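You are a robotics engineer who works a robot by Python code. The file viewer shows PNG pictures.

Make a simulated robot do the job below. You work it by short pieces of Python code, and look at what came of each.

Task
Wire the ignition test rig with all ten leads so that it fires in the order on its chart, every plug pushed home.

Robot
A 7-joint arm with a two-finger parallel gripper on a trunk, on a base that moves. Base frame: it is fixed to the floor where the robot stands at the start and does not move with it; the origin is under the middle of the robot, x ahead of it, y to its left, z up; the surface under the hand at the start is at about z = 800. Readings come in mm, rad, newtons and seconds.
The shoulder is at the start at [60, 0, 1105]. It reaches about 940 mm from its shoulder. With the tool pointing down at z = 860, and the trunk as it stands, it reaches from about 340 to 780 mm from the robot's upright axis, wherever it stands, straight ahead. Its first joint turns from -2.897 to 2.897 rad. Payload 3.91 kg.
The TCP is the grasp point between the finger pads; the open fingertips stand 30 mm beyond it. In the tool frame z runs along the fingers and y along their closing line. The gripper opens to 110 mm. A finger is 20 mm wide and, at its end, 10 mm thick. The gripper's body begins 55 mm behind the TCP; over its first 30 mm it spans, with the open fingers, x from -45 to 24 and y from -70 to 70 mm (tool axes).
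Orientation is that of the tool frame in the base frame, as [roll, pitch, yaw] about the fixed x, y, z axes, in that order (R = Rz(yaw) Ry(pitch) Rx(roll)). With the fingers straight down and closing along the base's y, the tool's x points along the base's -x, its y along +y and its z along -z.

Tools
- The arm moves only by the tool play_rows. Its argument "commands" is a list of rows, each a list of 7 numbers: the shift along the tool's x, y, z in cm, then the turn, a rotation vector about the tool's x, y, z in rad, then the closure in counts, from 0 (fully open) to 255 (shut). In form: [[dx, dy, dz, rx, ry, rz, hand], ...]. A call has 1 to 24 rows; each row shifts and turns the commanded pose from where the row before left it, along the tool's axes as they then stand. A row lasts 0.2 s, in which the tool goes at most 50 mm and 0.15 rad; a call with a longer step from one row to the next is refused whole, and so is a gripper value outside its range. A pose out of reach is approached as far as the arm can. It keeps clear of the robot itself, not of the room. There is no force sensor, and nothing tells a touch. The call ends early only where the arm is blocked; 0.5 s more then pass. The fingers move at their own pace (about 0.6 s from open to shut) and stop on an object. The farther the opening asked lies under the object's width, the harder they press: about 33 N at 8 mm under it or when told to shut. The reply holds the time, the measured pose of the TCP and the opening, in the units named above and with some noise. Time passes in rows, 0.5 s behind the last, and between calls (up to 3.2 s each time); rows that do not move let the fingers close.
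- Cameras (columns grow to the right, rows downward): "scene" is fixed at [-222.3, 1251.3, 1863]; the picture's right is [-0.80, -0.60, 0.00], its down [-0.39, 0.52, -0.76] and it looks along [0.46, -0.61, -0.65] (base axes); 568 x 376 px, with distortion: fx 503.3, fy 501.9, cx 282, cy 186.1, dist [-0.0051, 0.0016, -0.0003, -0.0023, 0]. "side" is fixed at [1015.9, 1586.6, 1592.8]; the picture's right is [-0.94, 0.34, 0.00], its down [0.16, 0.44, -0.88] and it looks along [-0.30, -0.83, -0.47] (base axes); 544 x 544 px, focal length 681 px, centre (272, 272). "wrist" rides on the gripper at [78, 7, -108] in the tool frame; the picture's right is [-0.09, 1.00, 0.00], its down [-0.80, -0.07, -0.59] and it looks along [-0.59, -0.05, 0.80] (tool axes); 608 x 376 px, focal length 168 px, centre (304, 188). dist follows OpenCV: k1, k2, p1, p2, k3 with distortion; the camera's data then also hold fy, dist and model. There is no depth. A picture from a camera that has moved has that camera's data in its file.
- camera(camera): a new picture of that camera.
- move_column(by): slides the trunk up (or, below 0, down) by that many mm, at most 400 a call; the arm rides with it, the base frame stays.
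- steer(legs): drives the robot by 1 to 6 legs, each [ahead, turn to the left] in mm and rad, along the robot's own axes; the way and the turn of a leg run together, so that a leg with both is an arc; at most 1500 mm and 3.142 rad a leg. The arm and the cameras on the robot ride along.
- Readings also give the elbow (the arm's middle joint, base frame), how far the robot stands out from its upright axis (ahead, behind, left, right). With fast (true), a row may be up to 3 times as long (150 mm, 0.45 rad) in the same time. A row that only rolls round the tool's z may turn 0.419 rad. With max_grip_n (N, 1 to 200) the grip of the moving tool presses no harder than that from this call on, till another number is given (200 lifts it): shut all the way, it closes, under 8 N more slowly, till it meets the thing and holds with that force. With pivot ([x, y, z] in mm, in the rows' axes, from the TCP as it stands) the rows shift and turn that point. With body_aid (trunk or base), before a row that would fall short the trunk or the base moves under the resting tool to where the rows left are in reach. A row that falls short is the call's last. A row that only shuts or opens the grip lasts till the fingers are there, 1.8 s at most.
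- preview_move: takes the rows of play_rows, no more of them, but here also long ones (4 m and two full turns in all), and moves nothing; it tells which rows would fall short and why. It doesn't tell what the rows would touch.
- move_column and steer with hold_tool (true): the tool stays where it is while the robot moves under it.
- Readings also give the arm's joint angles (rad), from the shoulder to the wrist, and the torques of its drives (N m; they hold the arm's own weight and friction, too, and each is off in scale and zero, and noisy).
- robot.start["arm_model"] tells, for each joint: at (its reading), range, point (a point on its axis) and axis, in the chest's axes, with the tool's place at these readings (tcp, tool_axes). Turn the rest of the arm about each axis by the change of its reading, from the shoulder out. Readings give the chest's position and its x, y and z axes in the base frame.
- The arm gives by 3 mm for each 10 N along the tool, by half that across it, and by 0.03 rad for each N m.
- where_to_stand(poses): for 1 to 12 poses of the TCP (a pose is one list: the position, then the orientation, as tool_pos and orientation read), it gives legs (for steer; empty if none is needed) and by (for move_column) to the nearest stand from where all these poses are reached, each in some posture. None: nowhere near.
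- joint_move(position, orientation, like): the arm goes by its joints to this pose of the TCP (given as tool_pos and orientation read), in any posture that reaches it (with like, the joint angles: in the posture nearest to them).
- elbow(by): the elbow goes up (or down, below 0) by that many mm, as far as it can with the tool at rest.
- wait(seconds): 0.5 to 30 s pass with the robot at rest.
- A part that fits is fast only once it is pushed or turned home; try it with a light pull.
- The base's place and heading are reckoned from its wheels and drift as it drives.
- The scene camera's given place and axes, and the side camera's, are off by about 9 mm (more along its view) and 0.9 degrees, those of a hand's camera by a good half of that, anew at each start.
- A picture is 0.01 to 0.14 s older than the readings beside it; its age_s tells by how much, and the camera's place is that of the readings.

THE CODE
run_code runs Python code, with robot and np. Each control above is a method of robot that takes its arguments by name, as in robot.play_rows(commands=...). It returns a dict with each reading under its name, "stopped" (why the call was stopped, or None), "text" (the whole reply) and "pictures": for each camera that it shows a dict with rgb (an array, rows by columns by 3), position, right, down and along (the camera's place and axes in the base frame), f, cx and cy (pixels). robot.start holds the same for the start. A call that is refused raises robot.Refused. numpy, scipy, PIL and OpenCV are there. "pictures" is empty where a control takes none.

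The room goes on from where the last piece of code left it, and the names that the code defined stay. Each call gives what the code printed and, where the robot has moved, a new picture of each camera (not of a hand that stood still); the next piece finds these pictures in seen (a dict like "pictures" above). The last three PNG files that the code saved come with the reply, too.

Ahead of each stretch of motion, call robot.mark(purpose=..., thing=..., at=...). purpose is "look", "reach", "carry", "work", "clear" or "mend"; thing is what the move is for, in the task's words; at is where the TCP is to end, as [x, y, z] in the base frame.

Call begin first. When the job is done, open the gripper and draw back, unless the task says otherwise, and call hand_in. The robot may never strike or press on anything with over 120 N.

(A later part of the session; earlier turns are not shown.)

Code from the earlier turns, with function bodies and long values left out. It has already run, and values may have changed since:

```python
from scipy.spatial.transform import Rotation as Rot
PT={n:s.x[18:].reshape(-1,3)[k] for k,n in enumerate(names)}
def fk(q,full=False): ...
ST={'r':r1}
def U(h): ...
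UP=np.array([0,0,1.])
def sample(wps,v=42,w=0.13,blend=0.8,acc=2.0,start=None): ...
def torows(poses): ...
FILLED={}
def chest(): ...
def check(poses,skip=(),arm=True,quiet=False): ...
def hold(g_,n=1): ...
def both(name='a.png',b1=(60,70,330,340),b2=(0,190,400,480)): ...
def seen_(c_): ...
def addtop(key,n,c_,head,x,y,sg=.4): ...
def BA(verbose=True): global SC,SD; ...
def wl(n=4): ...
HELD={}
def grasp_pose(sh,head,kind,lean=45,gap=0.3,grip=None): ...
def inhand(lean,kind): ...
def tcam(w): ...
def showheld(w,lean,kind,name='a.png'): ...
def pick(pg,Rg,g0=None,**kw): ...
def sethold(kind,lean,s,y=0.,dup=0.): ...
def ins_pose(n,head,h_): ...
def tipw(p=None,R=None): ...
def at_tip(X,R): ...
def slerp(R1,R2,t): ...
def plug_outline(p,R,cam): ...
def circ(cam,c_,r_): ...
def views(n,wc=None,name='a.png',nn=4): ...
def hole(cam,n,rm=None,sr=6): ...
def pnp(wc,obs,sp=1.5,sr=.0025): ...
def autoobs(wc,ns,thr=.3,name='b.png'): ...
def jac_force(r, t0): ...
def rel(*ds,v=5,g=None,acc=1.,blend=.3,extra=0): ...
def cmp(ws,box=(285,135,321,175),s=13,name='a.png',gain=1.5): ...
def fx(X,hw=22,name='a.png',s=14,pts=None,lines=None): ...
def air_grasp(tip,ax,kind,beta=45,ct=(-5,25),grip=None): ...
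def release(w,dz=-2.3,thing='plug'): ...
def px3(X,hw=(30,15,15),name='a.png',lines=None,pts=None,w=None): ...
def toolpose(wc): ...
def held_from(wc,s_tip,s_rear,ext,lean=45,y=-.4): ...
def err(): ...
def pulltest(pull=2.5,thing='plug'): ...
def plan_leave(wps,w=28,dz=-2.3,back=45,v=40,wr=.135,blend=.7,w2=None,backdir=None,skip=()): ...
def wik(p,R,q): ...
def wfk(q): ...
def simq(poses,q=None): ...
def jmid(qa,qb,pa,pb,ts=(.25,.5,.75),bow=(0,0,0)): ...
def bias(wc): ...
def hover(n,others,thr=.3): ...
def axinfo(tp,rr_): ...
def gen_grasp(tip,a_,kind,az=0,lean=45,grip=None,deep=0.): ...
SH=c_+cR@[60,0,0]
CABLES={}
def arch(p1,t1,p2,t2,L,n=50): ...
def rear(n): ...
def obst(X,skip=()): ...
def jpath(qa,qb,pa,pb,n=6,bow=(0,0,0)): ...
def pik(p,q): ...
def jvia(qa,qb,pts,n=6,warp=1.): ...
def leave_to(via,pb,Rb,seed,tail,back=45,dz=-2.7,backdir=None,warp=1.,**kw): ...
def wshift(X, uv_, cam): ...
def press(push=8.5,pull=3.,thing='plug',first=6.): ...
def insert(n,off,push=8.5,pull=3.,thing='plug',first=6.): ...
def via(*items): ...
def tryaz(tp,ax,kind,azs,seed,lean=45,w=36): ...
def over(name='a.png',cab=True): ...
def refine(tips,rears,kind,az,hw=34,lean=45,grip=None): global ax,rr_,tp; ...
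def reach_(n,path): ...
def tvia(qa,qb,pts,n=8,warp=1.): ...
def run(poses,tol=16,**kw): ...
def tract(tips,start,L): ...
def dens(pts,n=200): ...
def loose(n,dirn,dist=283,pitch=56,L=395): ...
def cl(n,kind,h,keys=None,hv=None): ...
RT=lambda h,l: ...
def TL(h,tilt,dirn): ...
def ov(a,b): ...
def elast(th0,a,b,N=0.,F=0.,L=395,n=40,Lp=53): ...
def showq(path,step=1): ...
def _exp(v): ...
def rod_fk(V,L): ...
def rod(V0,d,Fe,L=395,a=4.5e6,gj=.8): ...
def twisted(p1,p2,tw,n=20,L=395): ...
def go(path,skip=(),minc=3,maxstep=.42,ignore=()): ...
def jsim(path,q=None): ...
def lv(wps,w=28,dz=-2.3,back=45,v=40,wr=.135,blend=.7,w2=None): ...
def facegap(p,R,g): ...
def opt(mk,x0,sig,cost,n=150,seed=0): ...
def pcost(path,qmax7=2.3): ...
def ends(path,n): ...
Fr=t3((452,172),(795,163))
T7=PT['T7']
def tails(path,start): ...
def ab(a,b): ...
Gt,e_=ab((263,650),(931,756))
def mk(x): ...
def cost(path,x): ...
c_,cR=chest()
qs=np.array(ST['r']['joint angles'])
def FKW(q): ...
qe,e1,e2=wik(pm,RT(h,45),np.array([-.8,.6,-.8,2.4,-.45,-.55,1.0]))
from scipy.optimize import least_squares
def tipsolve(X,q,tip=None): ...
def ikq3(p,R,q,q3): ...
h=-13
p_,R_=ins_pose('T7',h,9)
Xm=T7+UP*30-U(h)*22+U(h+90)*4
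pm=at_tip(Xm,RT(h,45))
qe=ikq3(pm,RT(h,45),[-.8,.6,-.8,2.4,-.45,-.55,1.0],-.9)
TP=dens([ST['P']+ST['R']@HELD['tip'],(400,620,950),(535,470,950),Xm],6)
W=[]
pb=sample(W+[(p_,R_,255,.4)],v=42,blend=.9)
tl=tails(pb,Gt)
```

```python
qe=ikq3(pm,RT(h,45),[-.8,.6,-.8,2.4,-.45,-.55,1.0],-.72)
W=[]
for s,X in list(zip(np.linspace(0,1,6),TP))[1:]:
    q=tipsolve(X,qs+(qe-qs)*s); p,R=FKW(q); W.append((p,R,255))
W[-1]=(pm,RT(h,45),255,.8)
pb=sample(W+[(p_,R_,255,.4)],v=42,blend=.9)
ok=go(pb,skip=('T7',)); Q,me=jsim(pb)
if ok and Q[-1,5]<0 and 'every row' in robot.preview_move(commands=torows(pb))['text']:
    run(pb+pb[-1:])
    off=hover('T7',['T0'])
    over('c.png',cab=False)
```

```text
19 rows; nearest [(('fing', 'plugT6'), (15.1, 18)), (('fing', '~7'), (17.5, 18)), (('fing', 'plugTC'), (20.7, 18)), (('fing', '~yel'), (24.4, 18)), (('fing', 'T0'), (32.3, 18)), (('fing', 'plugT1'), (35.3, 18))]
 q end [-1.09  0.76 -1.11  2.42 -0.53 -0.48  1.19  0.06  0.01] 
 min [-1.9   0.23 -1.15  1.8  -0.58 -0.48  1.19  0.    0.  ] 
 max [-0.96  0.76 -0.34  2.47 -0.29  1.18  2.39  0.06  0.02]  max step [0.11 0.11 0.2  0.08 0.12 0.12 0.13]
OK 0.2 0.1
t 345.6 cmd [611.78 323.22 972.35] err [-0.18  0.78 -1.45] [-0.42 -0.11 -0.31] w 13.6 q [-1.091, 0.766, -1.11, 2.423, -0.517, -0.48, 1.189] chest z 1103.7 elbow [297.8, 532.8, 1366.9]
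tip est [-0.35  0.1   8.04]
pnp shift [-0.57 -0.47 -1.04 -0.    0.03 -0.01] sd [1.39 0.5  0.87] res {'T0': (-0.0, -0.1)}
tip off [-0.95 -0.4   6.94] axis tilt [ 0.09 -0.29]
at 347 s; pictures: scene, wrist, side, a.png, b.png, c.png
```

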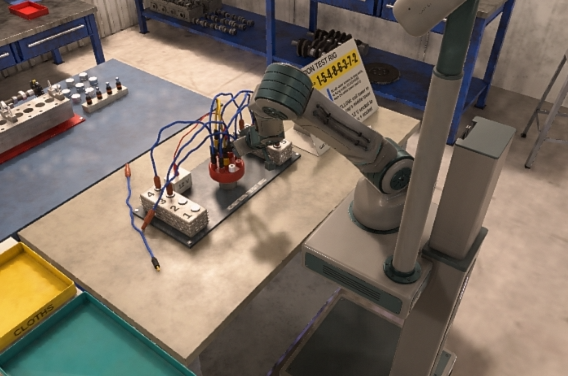

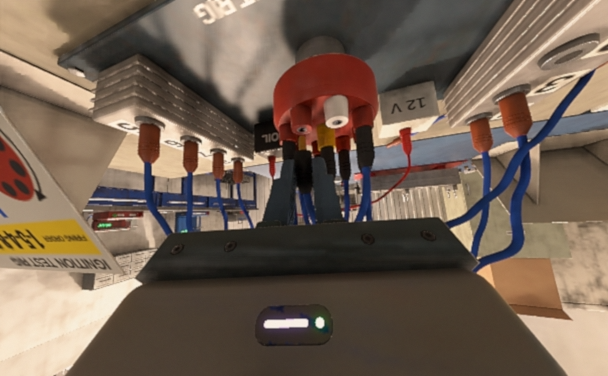

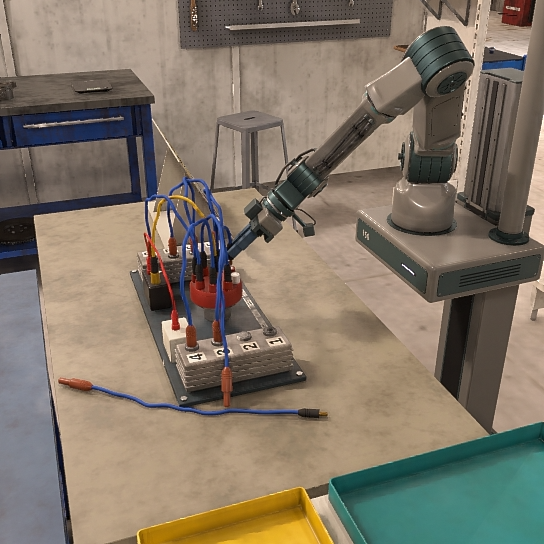

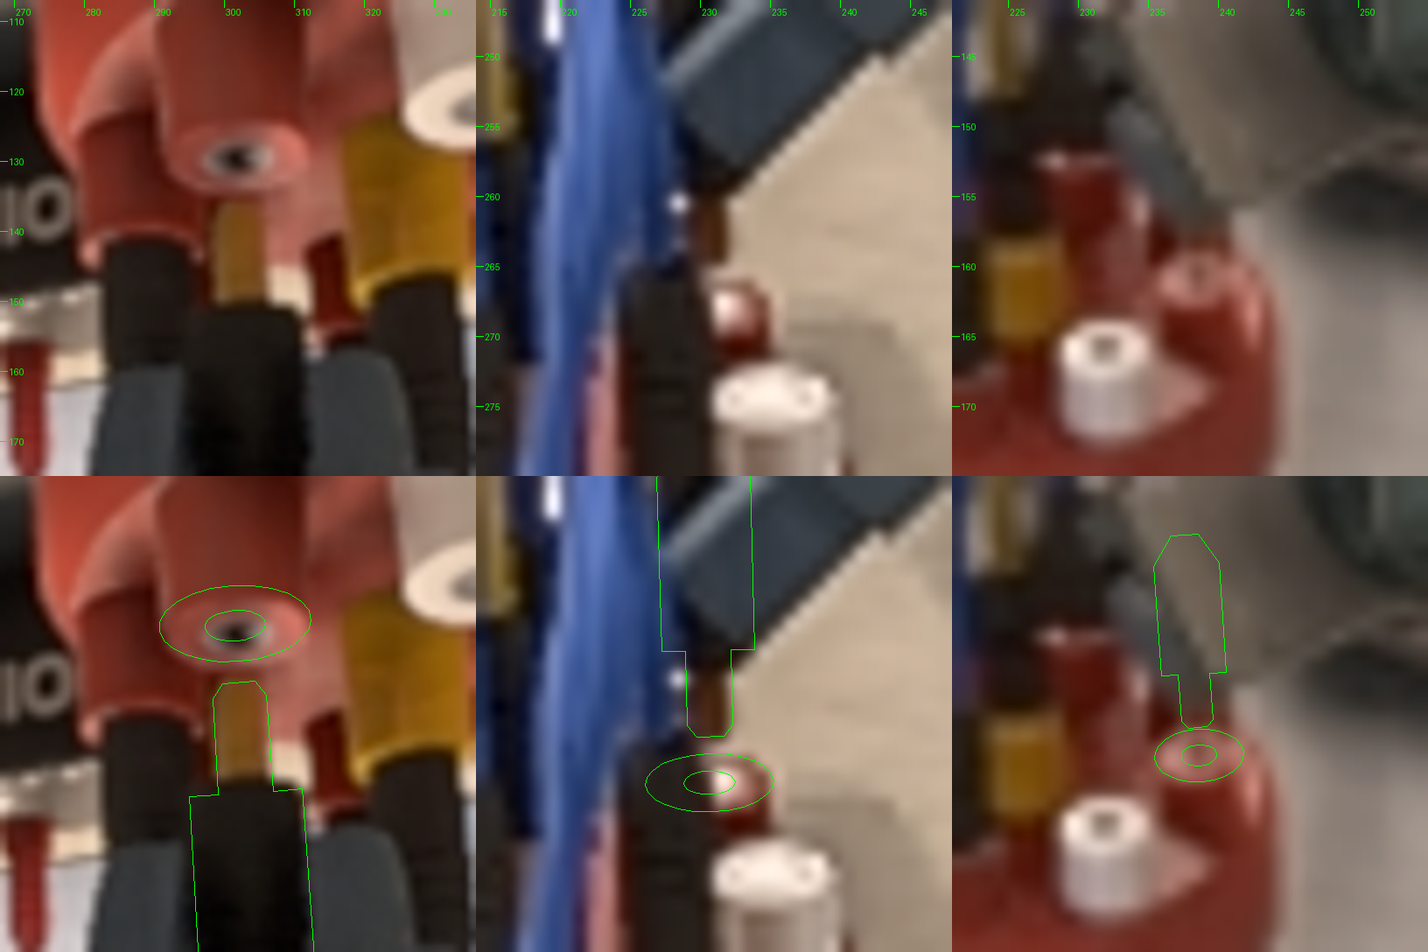

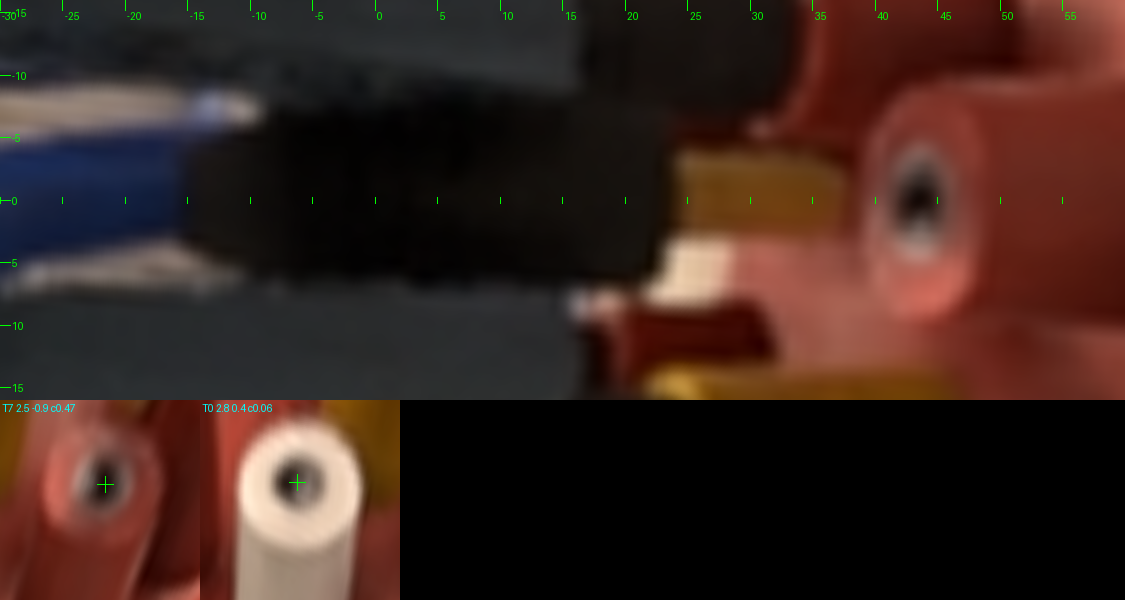

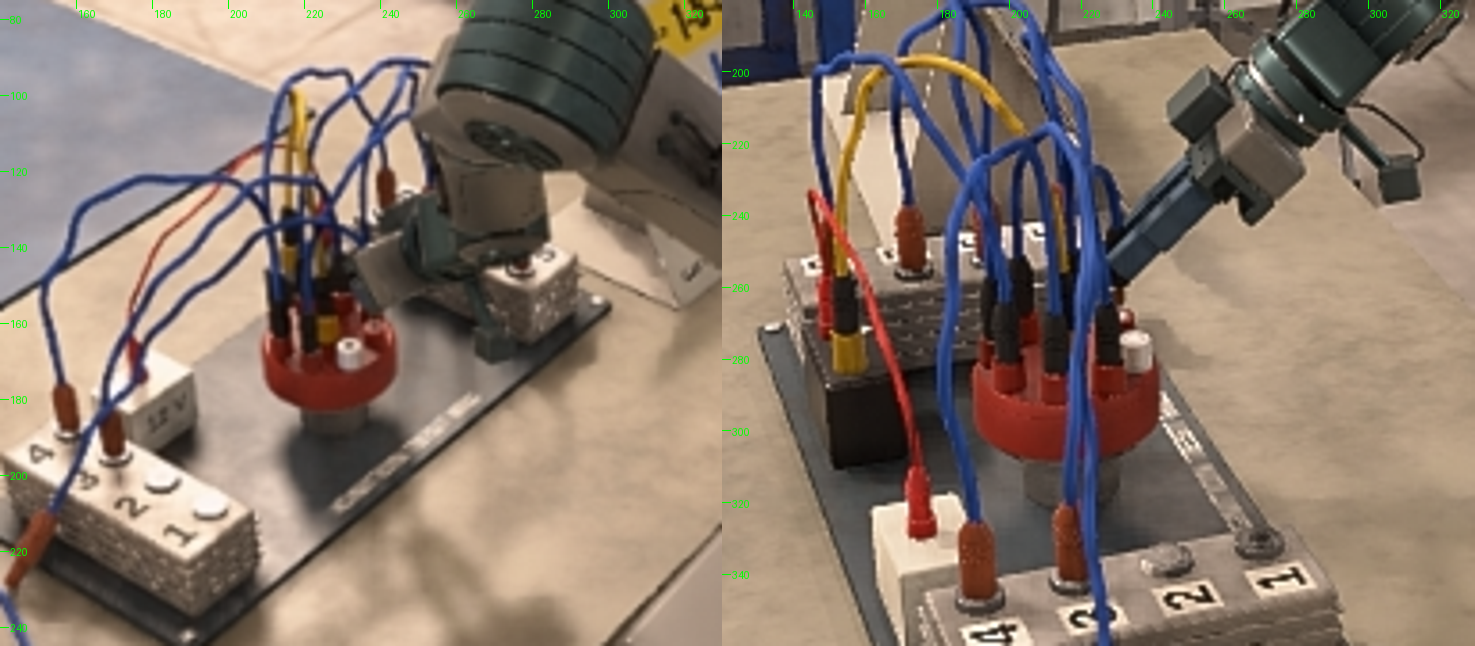

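```python
sethold('k',45,37.0,-.35)
off=hover('T7',['T0'],thr=.5)
off=np.array([-.55,-.55,7.0])
insert('T7',off,push=9,pull=1.9,thing="blue lead's black plug in the cap tower for cylinder 2")
```

```text
tip est [-0.51 -0.11  7.98]
pnp shift [ 0.45 -0.31 -1.66  0.01  0.03 -0.  ] sd [1.22 0.5  0.78] res {'T7': (0.4, -0.2), 'T0': (-0.4, 0.1)}
tip off [-0.1  -0.41  6.25] axis tilt [ 0.07 -0.27]
t 351.8 cmd [612.33 323.77 959.35] err [-0.33  0.33 -1.15] [-0.37 -0.24 -0.29] w 13.6 q [-1.075, 0.81, -1.087, 2.423, -0.482, -0.515, 1.189] chest z 1103.8 elbow [306.3, 540.5, 1355.4]
entered: err change [-0.15 -0.45  0.3 ] force [0.84 0.09 1.72]
t 353.3 cmd [614.52 323.26 941.35] err [-4.12  0.84  7.15] [-0.38 -1.18 -0.32] w 13.6 q [-1.063, 0.86, -1.068, 2.426, -0.435, -0.564, 1.183] chest z 1104.9 elbow [313.4, 549.8, 1337.5]
pressed: give 8.9 force [-0.97  1.51 20.49]
t 354.4 cmd [612.33 323.77 952.15] err [-1.93  0.03 -3.55] [-0.33  0.1  -0.22] w 13.6 q [-1.061, 0.834, -1.065, 2.423, -0.457, -0.534, 1.182] chest z 1104.9 elbow [313.5, 544.7, 1348.3]
pull: hand rose 0.1 give -1.8 force [-0.45  0.24 -1.68]
at 354 s; pictures: scene, wrist, side, b.png, a.png
```

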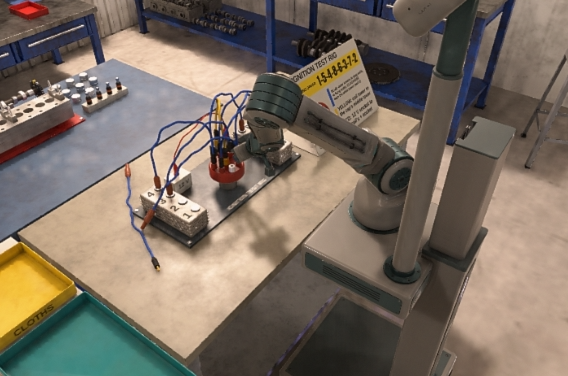

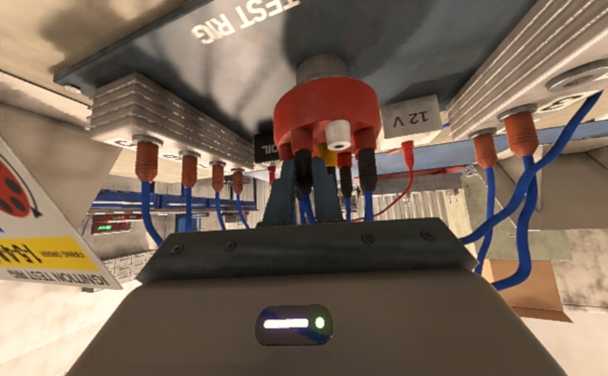

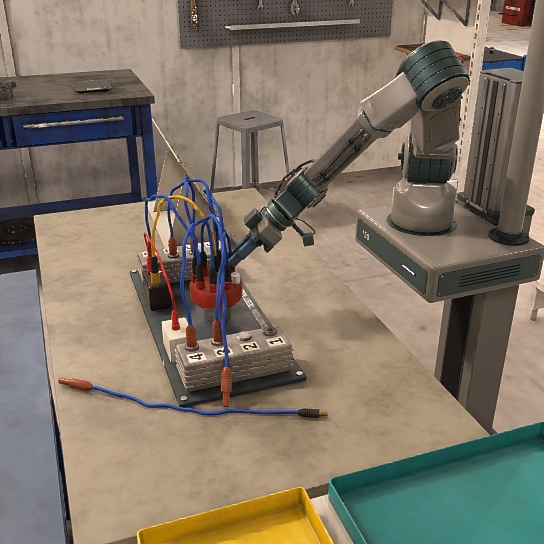

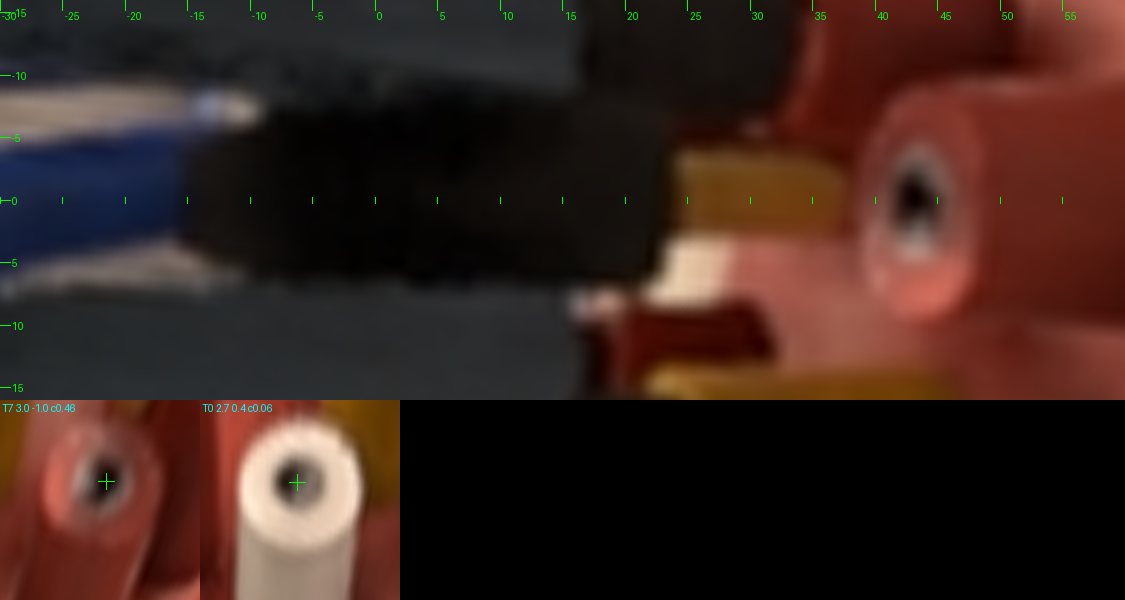

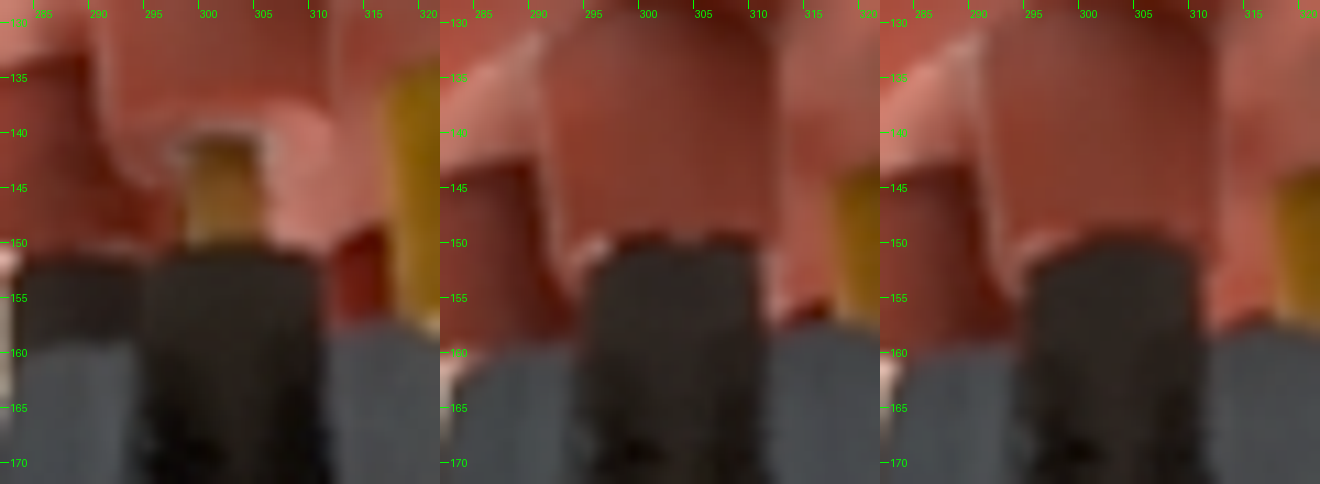

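```python
release(24,-2.2,thing="blue lead's black plug")
FILLED['T7']=(7.2,38) if isinstance(FILLED,dict) else None
print(FILLED)
over('b.png',cab=False)
t3=fx(np.array([728,640,835.]),hw=24,s=14)
```

```text
t 355.1 cmd [612.33 323.77 949.95] err [-1.23 -0.67 -1.75] [-0.4 -0.  -0.2] w 23.9 q [-1.059, 0.84, -1.063, 2.424, -0.454, -0.541, 1.18] chest z 1105.2 elbow [313.9, 546.5, 1343.4]
{'V': (6, 32), 'CP': (6, 32), 'TC': (7.2, 38), 'CT': (7.2, 38), 'W8': (9, 45), 'T3': (7.2, 38), 'W4': (9, 45), 'T2': (7.2, 38), 'W7': (9, 45), 'T4': (7.2, 38), 'W6': (9, 45), 'T5': (7.2, 38), 'W3': (9, 45), 'T6': (7.2, 38), 'W5': (9, 45), 'T1': (7.2, 38), 'T7': (7.2, 38)}
at 356 s; pictures: scene, wrist, side, b.png, a.png
```

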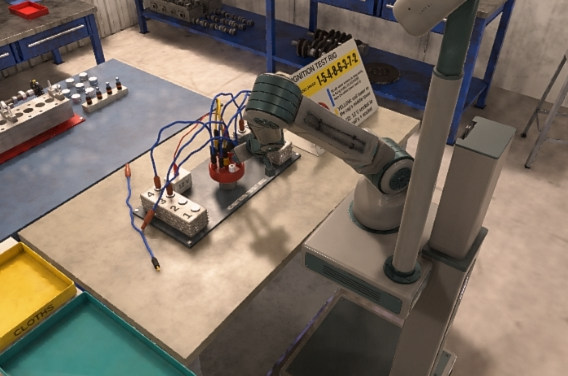

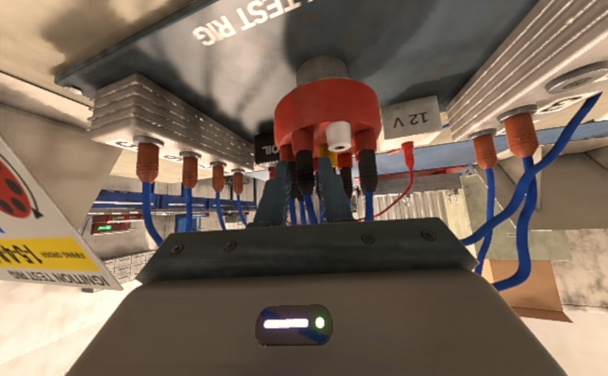

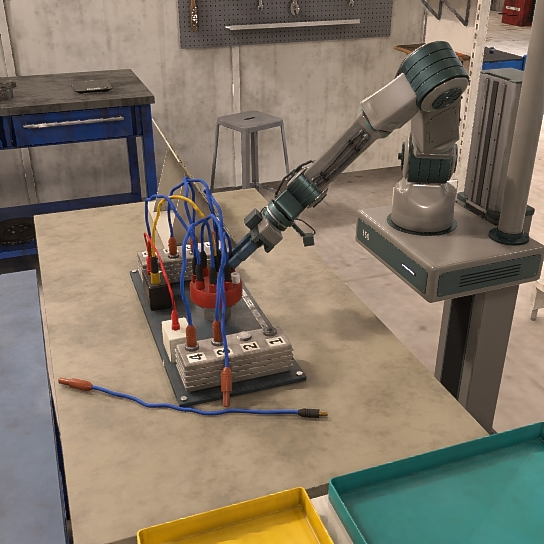

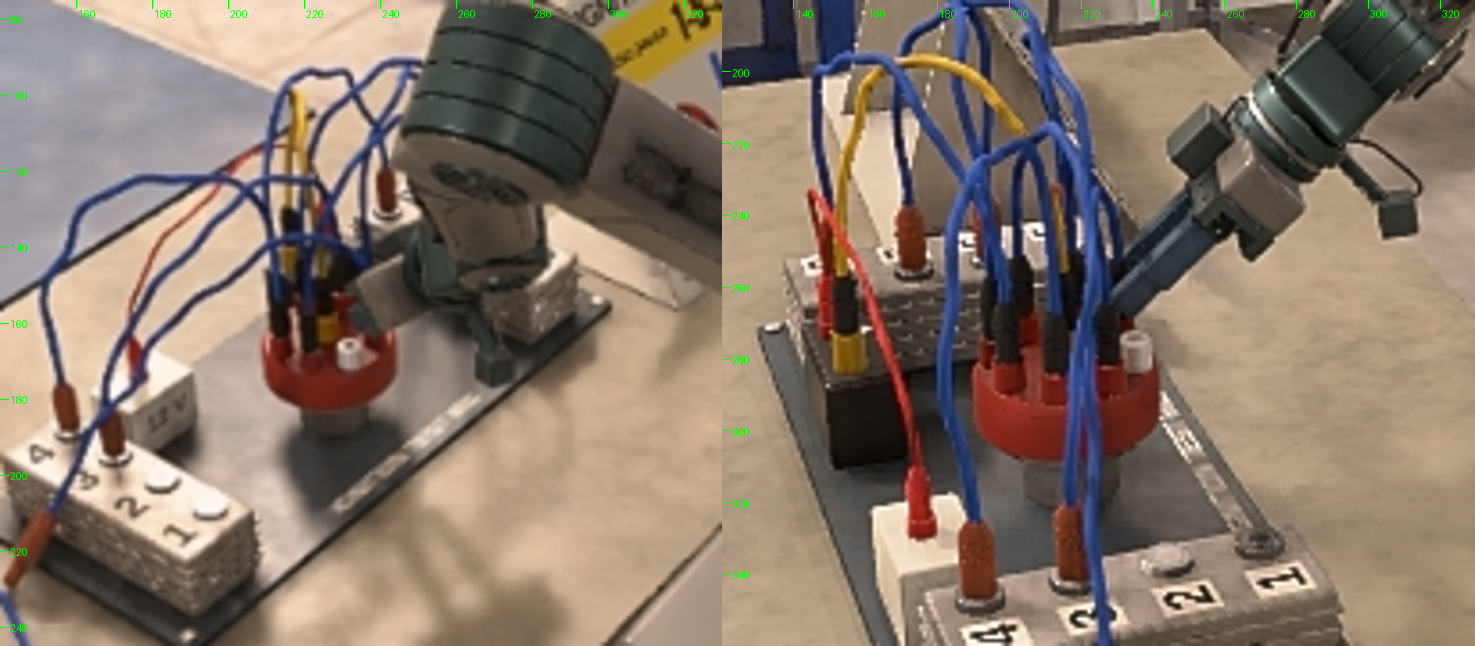

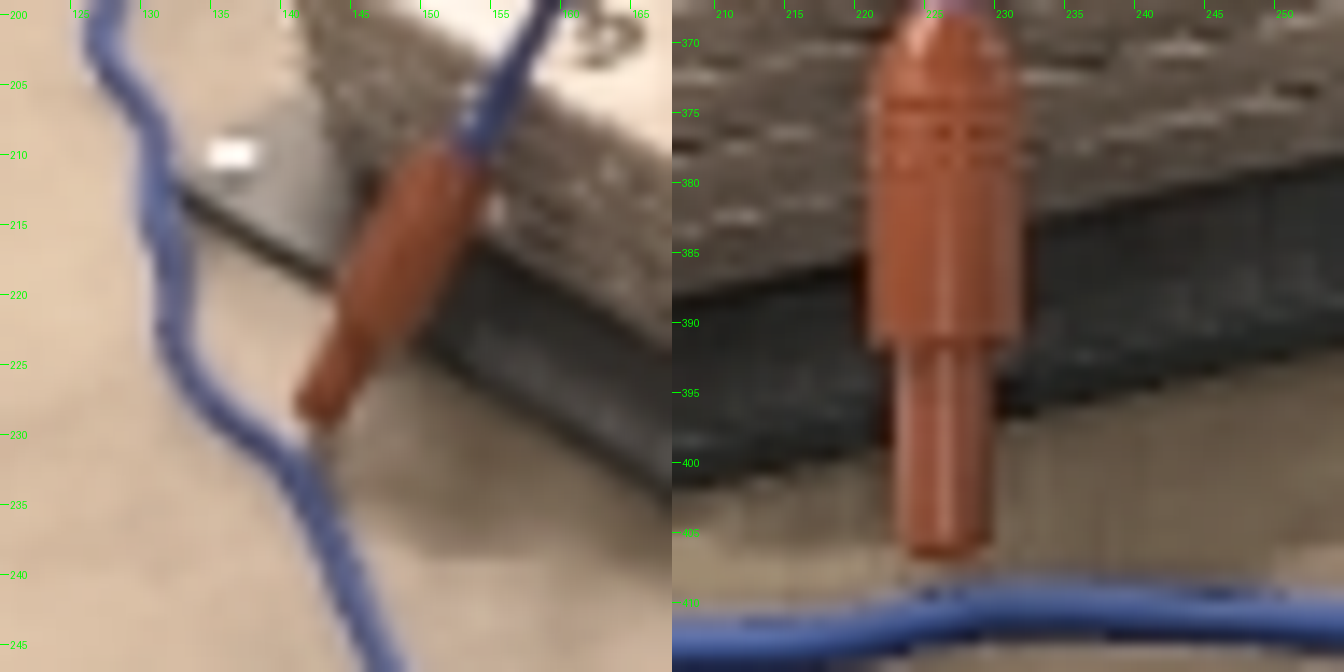

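```python
tp=t3((317,417),(944,548)); rr_=t3((463,150),(945,8)); ax=axinfo(tp,rr_)
G1=ov((105,410),(1092,500)); G2=ov((200,290),(1090,400)); G3=ov((290,238),(1095,230)); print(G1,G2,G3)
tryaz(tp,ax,'o',range(-90,181,30),[-.8,1.1,-.3,1.2,0,1.,1.])
print(CABLES['Fplug'].shape,CABLES['Fplug'][[0,-1]]); print(CABLES['3'][::6].round())
```

```text
[739.04 642.29 804.9 ] 0.0
[725.55 601.57 859.71] 0.1
len 69.6 head 71.7 pitch 52.0
[713.46 541.65 927.59] [699.31 450.04 963.07] [ 664.88  375.09 1008.38]
-90 z [-0.53  0.64 -0.56] wrist [854. 468. 970.] 740.0 [-0.29  1.65 -0.63  0.28  1.48  1.82  3.  ] 5.2 [('fing-blockL', -28.5), ('body-blockL', -21.0), ('fing-W4', -5.6), ('body-plugW4', -5.5)]
-60 z [-0.53  0.34 -0.77] wrist [ 854.  536. 1020.] 751.0 [-0.3   1.65 -0.29  0.06  0.82  1.85  3.  ] 17.7 [('fing-blockL', -16.2), ('body-plugW4', -7.7), ('body-blockL', -1.7), ('body-W4', -0.0)]
-30 z [-0.35  0.07 -0.93] wrist [ 812.  600. 1057.] 732.0 [-0.46  1.47 -0.38  0.37  0.57  1.64  2.62] 0.1 [('fing-blockL', -4.1), ('fing-plate', 14.5), ('body-plugW4', 15.5), ('body-~4', 21.6)]
0 z [-0.04 -0.11 -0.99] wrist [ 739.  643. 1071.] 686.0 [-0.71  1.22 -0.52  0.94  0.44  1.16  2.21] 0.0 [('fing-blockL', 9.8), ('fing-plate', 23.6), ('fing-table', 35.7), ('body-plugW3', 38.3)]
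30 z [ 0.32 -0.16 -0.93] wrist [ 656.  652. 1057.] 621.0 [-0.91  1.1  -0.58  1.33  0.31  0.64  1.95] 0.0 [('fing-blockL', 15.3), ('fing-plate', 15.7), ('fing-table', 26.7), ('body-blockL', 34.2)]
60 z [ 0.63 -0.04 -0.77] wrist [ 584.  626. 1020.] 552.0 [-1.06  1.07 -0.64  1.65  0.25  0.08  1.69] 0.0 [('body-blockL', 3.1), ('fing-blockL', 3.4), ('fing-plate', 7.0), ('fing-table', 19.2)]
90 z [ 0.81  0.19 -0.56] wrist [543. 571. 970.] 499.0 [-1.01  1.07 -0.55  1.85  0.21 -0.54  1.33] 0.0 [('body-blockL', -23.5), ('fing-blockL', -13.9), ('body-W2', -3.8), ('body-W1', 1.0)]
120 z [ 0.81  0.49 -0.34] wrist [543. 503. 919.] 483.0 [-0.78  1.12 -0.39  1.91 -0.05 -1.08  0.98] 0.0 [('body-blockL', -37.0), ('fing-blockL', -32.0), ('cam-plate', -10.2), ('cam-blockL', -8.3)]
150 z [ 0.62  0.76 -0.18] wrist [585. 439. 882.] 512.0 [-0.53  1.2  -0.3   1.81 -0.48 -1.38  0.64] 0.0 [('fing-blockL', -37.5), ('body-blockL', -36.0), ('cam-table', -32.3), ('cam-blockL', -19.0)]
180 z [ 0.31  0.94 -0.12] wrist [658. 397. 869.] 572.0 [-0.31  1.27 -0.2   1.56 -0.99 -1.43  0.37] 0.0 [('body-cap', -45.8), ('cam-table', -40.6), ('body-blockL', -38.0), ('fing-blockL', -35.3)]
(12, 3) [[627.24 702.87 812.49]
 [579.46 727.39 810.51]]
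[[ 687.  296.  950.]
 [ 675.  355. 1053.]
 [ 693.  473. 1046.]
 [ 719.  533.  942.]]
at 356 s; pictures: none, as the robot has not moved
```

```python
CABLES['loose']=dens([rear('T7'),rear('T7')+[5,10,35],G3,G2,G1,rr_],40)
CABLES['F']=dens([Fr,(700,672,804),(760,652,804),(830,600,806),(960,500,805)],40)
az=25
pg,Rg=gen_grasp(tp,ax,'o',az); pre=pg-Rg[:,2]*34
qs=np.array(ST['r']['joint angles'])
def jw(q0_,q1_,pts,n,tip=np.zeros(3),s0=0,s1=1):
    out=[]
    for s,X in list(zip(np.linspace(s0,s1,n),dens(pts,n)))[1:]:
        q=tipsolve(X,q0_+(q1_-q0_)*s,tip); out.append(FKW(q)+(q,))
    return out
qe=ikq3(pre,Rg,[-.9,1.1,-.58,1.33,.3,.64,1.95],-.45); print(qe,pre,pg)
pb0=ST['P']-ST['R'][:,2]*45+[0,0,8]
Wj=jw(qs,qe,[pb0,(560,420,990),(600,560,975),(680,635,940),pre],6)
for p,R,q in Wj: print(p.round(),R[:,2],R[:,1],q,np.linalg.norm(p-R[:,2]*205-SH).round())
path=lv([(p,R) for p,R,q in Wj[:-1]]+[(pre,Rg,.8)],w=24,dz=0,w2=38)
go(path,skip=('T7',)); showq(path,2); print(robot.preview_move(commands=torows(path))['text'])
```

```text
[-0.84  1.02 -0.45  1.3   0.13  0.75  2.11] [714.23 625.63 898.78] [723.14 620.21 866.42]
[562. 410. 990.] [ 0.63  0.01 -0.77] [0.42 0.83 0.35] [-1.17  0.44 -0.94  2.48 -0.34 -0.28  1.37] 309.0
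[580. 488. 983.] [ 0.58 -0.04 -0.82] [0.55 0.76 0.36] [-1.23  0.52 -0.82  2.28 -0.22 -0.02  1.55] 374.0
[605. 564. 973.] [ 0.52 -0.09 -0.85] [0.7  0.61 0.36] [-1.2   0.64 -0.7   2.02 -0.1   0.24  1.74] 453.0
[661. 617. 948.] [ 0.43 -0.14 -0.89] [0.86 0.37 0.36] [-1.05  0.82 -0.57  1.66  0.02  0.49  1.92] 550.0
[714. 626. 899.] [ 0.26 -0.16 -0.95] [0.96 0.03 0.26] [-0.84  1.02 -0.45  1.3   0.13  0.75  2.11] 627.0
17 rows; nearest [(('fing', 'plugT7'), (4.0, 0)), (('fing', '~loose'), (8.4, 0)), (('fing', 'T0'), (14.8, 0)), (('fing', 'plugT6'), (16.7, 0)), (('fing', 'blockL'), (18.5, 14)), (('fing', '~7'), (21.2, 0))]
 q end [-0.88  1.04 -0.53  1.3   0.23  0.76  2.05  0.    0.  ] 
 min [-1.23  0.48 -1.15  1.3  -0.49 -0.53  1.17  0.    0.  ] 
 max [-0.88  1.04 -0.53  2.5   0.23  0.76  2.05  0.03  0.  ]  max step [0.07 0.08 0.08 0.16 0.08 0.13 0.09]
OK 0.16 0.0
[608. 325. 955.] z [ 0.69 -0.16 -0.71] [-1.07  0.81 -1.08  2.43 -0.47 -0.53  1.18] 0.0
[583. 339. 985.] z [ 0.68 -0.14 -0.72] [-1.19  0.67 -1.15  2.49 -0.49 -0.43  1.18] 0.0
[570. 381. 990.] z [ 0.65 -0.06 -0.76] [-1.22  0.52 -1.06  2.49 -0.44 -0.32  1.32] 0.0
[569. 439. 987.] z [ 0.61 -0.01 -0.79] [-1.23  0.48 -0.92  2.41 -0.34 -0.18  1.5 ] 0.0
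[589. 514. 979.] z [ 0.56 -0.06 -0.83] [-1.22  0.56 -0.77  2.2  -0.21  0.07  1.65] 0.0
[623. 579. 965.] z [ 0.49 -0.11 -0.86] [-1.15  0.69 -0.65  1.91 -0.06  0.31  1.79] 0.0
[667. 616. 941.] z [ 0.41 -0.15 -0.9 ] [-1.04  0.85 -0.59  1.62  0.08  0.52  1.9 ] 0.0
[699. 623. 913.] z [ 0.31 -0.16 -0.94] [-0.93  0.97 -0.54  1.41  0.19  0.68  1.99] 0.0
[714. 626. 899.] z [ 0.26 -0.16 -0.95] [-0.88  1.04 -0.53  1.3   0.23  0.76  2.05] 0.0
every row is in reach
at 356 s; pictures: scene, wrist, side
```

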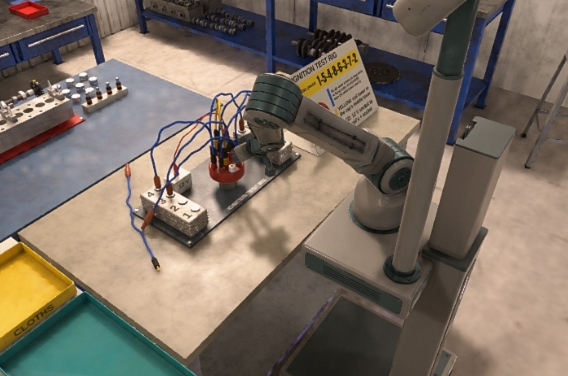

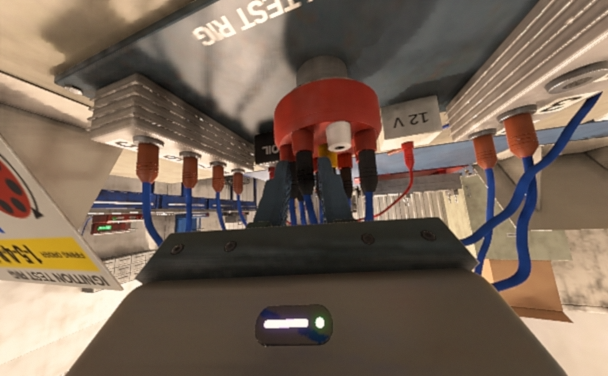

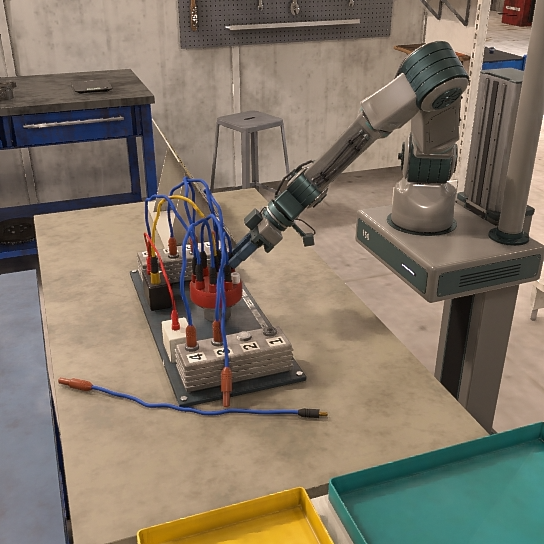

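```python
CABLES['Gplug']=dens([tp,rr_],12)
w_=check(path[4:],arm=False)
if w_[0][1][0]>8:
    robot.mark(purpose="reach",thing="blue lead's orange plug",at=[round(x) for x in pg])
    run(path+path[-1:])
    t3=px3((tp+rr_)/2,hw=(40,22,18),lines=[np.array([tp,rr_])])
```

```text
13 rows; nearest [(('fing', 'blockL'), (18.5, 10)), (('fing', '~loose'), (21.2, 12)), (('fing', '~Gplug'), (21.2, 12)), (('fing', 'plate'), (49.9, 12)), (('fing', 'plugT7'), (52.0, 0)), (('fing', '~5'), (52.0, 0))]
t 359.5 cmd [714.23 625.63 898.78] err [-1.93 -0.83 -3.68] [-0.25 -0.02 -0.21] w 37.7 q [-0.883, 1.04, -0.529, 1.306, 0.229, 0.757, 2.056] chest z 1105.6 elbow [371.8, 559.7, 1271.7]
at 360 s; pictures: scene, wrist, side, a.png
```

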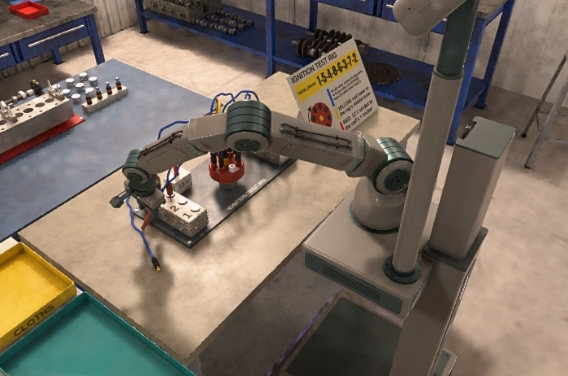

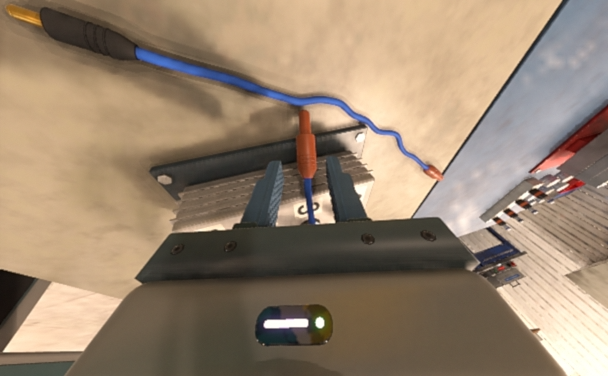

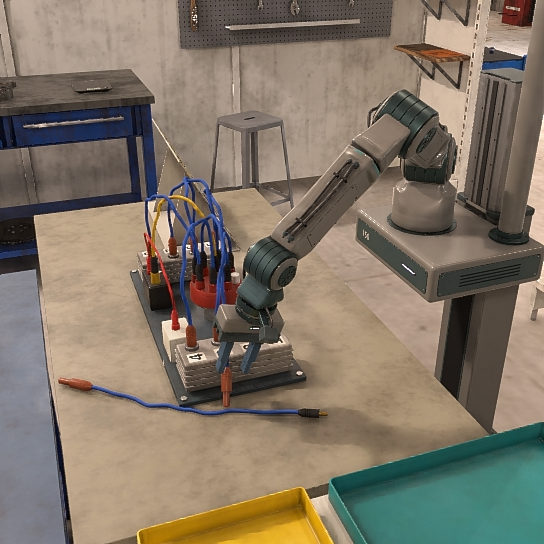

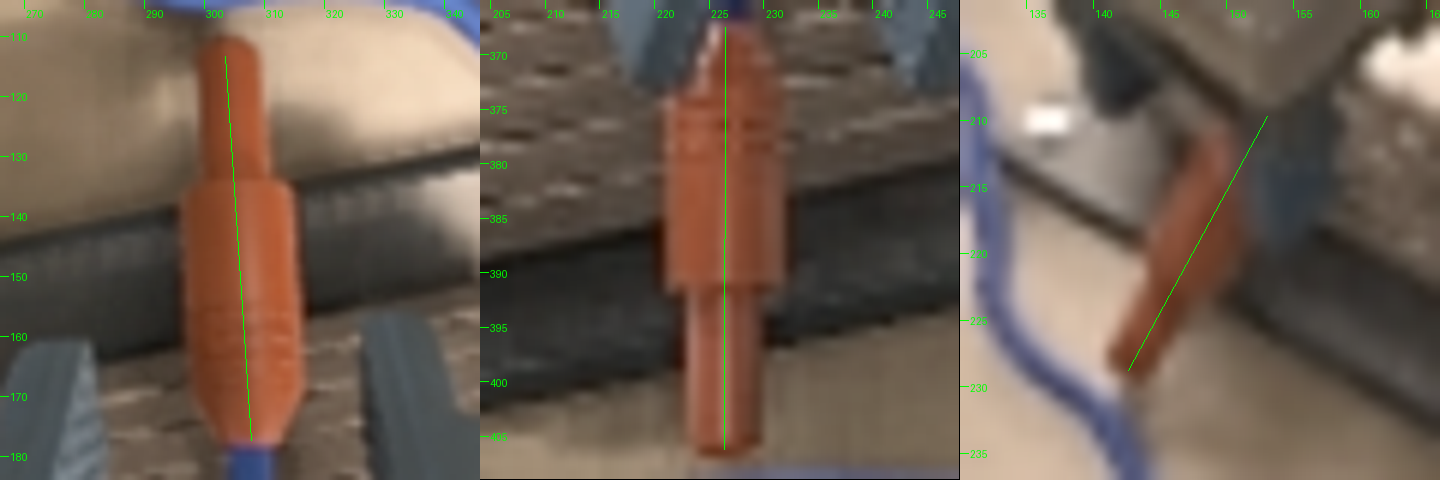

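```python
pg,Rg=refine([(229,50),(724,451),(1128,371)],[(251,445),(726,24)],'o',az,hw=40)
print(pg,Rg[:,2])
del CABLES['Gplug']; Lc=CABLES.pop('loose')
pick(pg,Rg)
w=wl(); showheld(w,45,'o')
```

```text
[739.44 642.76 804.75] [array([-0.4,  0.5]), array([-0.1,  0.1]), array([-0.2,  0. ])]
[725.24 600.88 859.96] [array([-0.1, -0.1]), array([-0., -0.])]
len 70.7 head 71.3 pitch 51.3
dd [0.24 0.17 0.01] bias [-1.55  0.25 -2.23]
[724.99 620.33 867.8 ] [ 0.26 -0.15 -0.95]
[(('fing', 'blockL'), (17.8, 5)), (('fing', 'plate'), (18.4, 4)), (('fing', 'table'), (29.2, 4))]
t 361.3 cmd [724.99 620.33 867.8 ] err [-0.39  0.77 -3.4 ] [-0.18 -0.05 -0.04] w 17.2 q [-0.846, 1.098, -0.508, 1.272, 0.246, 0.717, 2.047] chest z 1105.6 elbow [387.7, 560.5, 1247.6]
torque change [ 0.06 -0.55  0.1  -0.1  -0.06  0.03 -0.01]
at 361 s; pictures: scene, wrist, side, a.png
```

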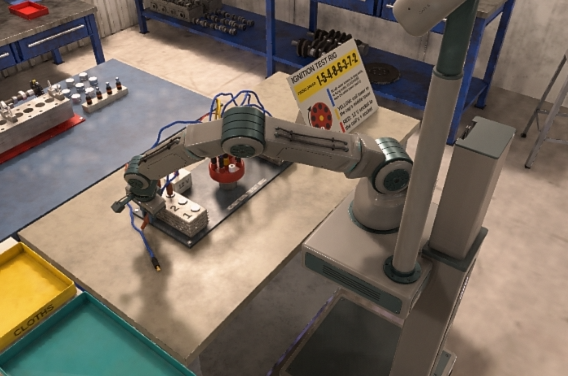

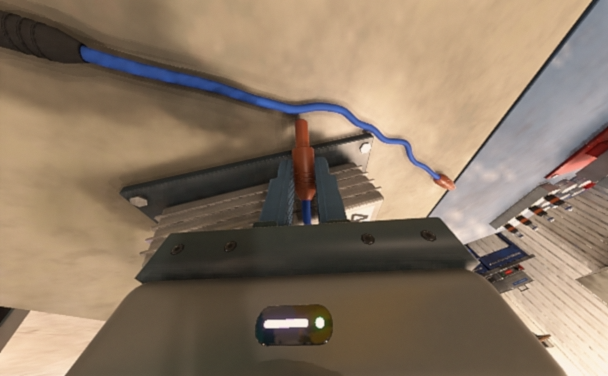

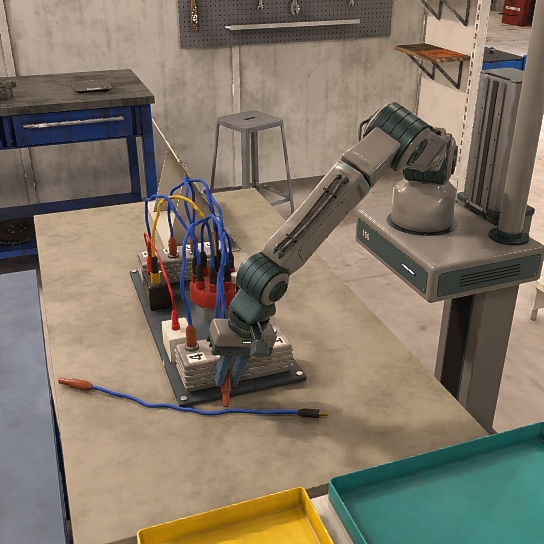

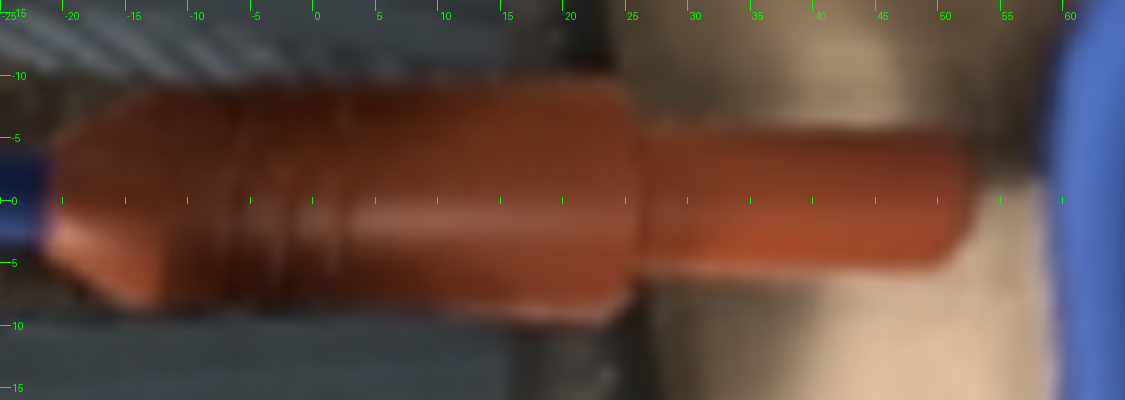

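```python
for hh in (-80,-70,-60,-50,-40): print(hh,cl('W2','o',hh))
sethold('o',45,51.7,0.)
h=-60
X0=ST['P']+ST['R']@HELD['tip']; Rs_=ST['R'].copy(); p_,R_=ins_pose('W2',h,9); W2=PT['W2']; print(X0)
path=sample(via((X0+[-8,-6,62],slerp(Rs_,R_,.3)),((705,590,906),slerp(Rs_,R_,.72)),(W2+[4,8,24],R_,.7))+[(p_,R_,255,.4)],v=36,blend=.7)
go(path,skip=('W2',)); showq(path,2)
print(np.array([p+R@HELD['tip'] for p,R,_ in path]).round())
```

```text
-80 [('f:blockL', 13.8), ('f:W1', 14.0), ('f:plugW3', 16.2)]
-70 [('f:blockL', 13.8), ('f:W1', 14.5), ('f:plugW3', 15.4)]
-60 [('f:blockL', 13.8), ('f:W1', 16.1), ('f:plugW3', 16.4)]
-50 [('f:blockL', 13.8), ('f:W1', 18.4), ('f:plugW3', 18.9)]
-40 [('f:blockL', 13.8), ('f:W1', 21.1), ('f:plugW3', 22.6)]
[741.55 643.77 805.48]
11 rows; nearest [(('fing', 'blockL'), (16.7, 1)), (('fing', '~3'), (24.7, 8)), (('fing', 'plugW3'), (28.7, 10)), (('fing', 'plate'), (29.6, 0)), (('fing', 'table'), (40.4, 0)), (('body', 'plugW3'), (47.1, 0))]
 q end [-1.15  1.01 -0.75  1.53 -0.21  0.9   1.86  0.01  0.  ] 
 min [-1.15  1.   -0.75  1.21 -0.21  0.75  1.86  0.    0.  ] 
 max [-0.86  1.09 -0.52  1.53  0.23  1.01  2.04  0.01  0.  ]  max step [0.04 0.02 0.04 0.07 0.07 0.09 0.04]
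OK 0.09 0.0
[724. 621. 876.] z [ 0.26 -0.17 -0.95] [-0.86  1.09 -0.52  1.26  0.23  0.75  2.04] 0.0
[719. 622. 927.] z [ 0.27 -0.3  -0.91] [-0.92  1.06 -0.59  1.21  0.11  0.92  2.  ] 0.0
[703. 605. 960.] z [ 0.29 -0.45 -0.85] [-1.    1.03 -0.65  1.25 -0.02  1.01  1.92] 0.0
[682. 580. 970.] z [ 0.32 -0.55 -0.77] [-1.08  1.   -0.71  1.37 -0.13  0.99  1.87] 0.0
[664. 557. 961.] z [ 0.35 -0.61 -0.71] [-1.14  1.   -0.74  1.5  -0.2   0.93  1.86] 0.0
[659. 550. 951.] z [ 0.35 -0.61 -0.71] [-1.15  1.01 -0.75  1.53 -0.21  0.9   1.86] 0.0
[[740. 643. 813.]
 [737. 641. 835.]
 [732. 634. 860.]
 [724. 622. 879.]
 [714. 605. 892.]
 [703. 588. 901.]
 [692. 571. 903.]
 [681. 554. 901.]
 [673. 541. 895.]
 [670. 535. 888.]
 [669. 533. 885.]]
at 361 s; pictures: none, as the robot has not moved
```

```python
robot.mark(purpose="carry",thing="blue lead's orange plug to well 2",at=[round(x) for x in p_])
run(path+path[-1:])
off=hover('W2',['W1'])
over('c.png',cab=False)
```

```text
t 364.0 cmd [659.24 549.75 951.3 ] err [-0.84 -0.35 -2.3 ] [-0.23 -0.25 -0.26] w 17.1 q [-1.152, 1.014, -0.75, 1.532, -0.206, 0.897, 1.869] chest z 1105.6 elbow [297.4, 602.1, 1282.8]
tip est [-0.35 -0.63  7.74]
pnp shift [-0.56  1.09 -1.81  0.05  0.01 -0.01] sd [0.49 1.42 1.06] res {'W1': (-0.0, -0.1)}
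tip off [-0.94  0.51  5.81] axis tilt [ 0.21 -0.13]
at 364 s; pictures: scene, wrist, side, a.png, b.png, c.png
```

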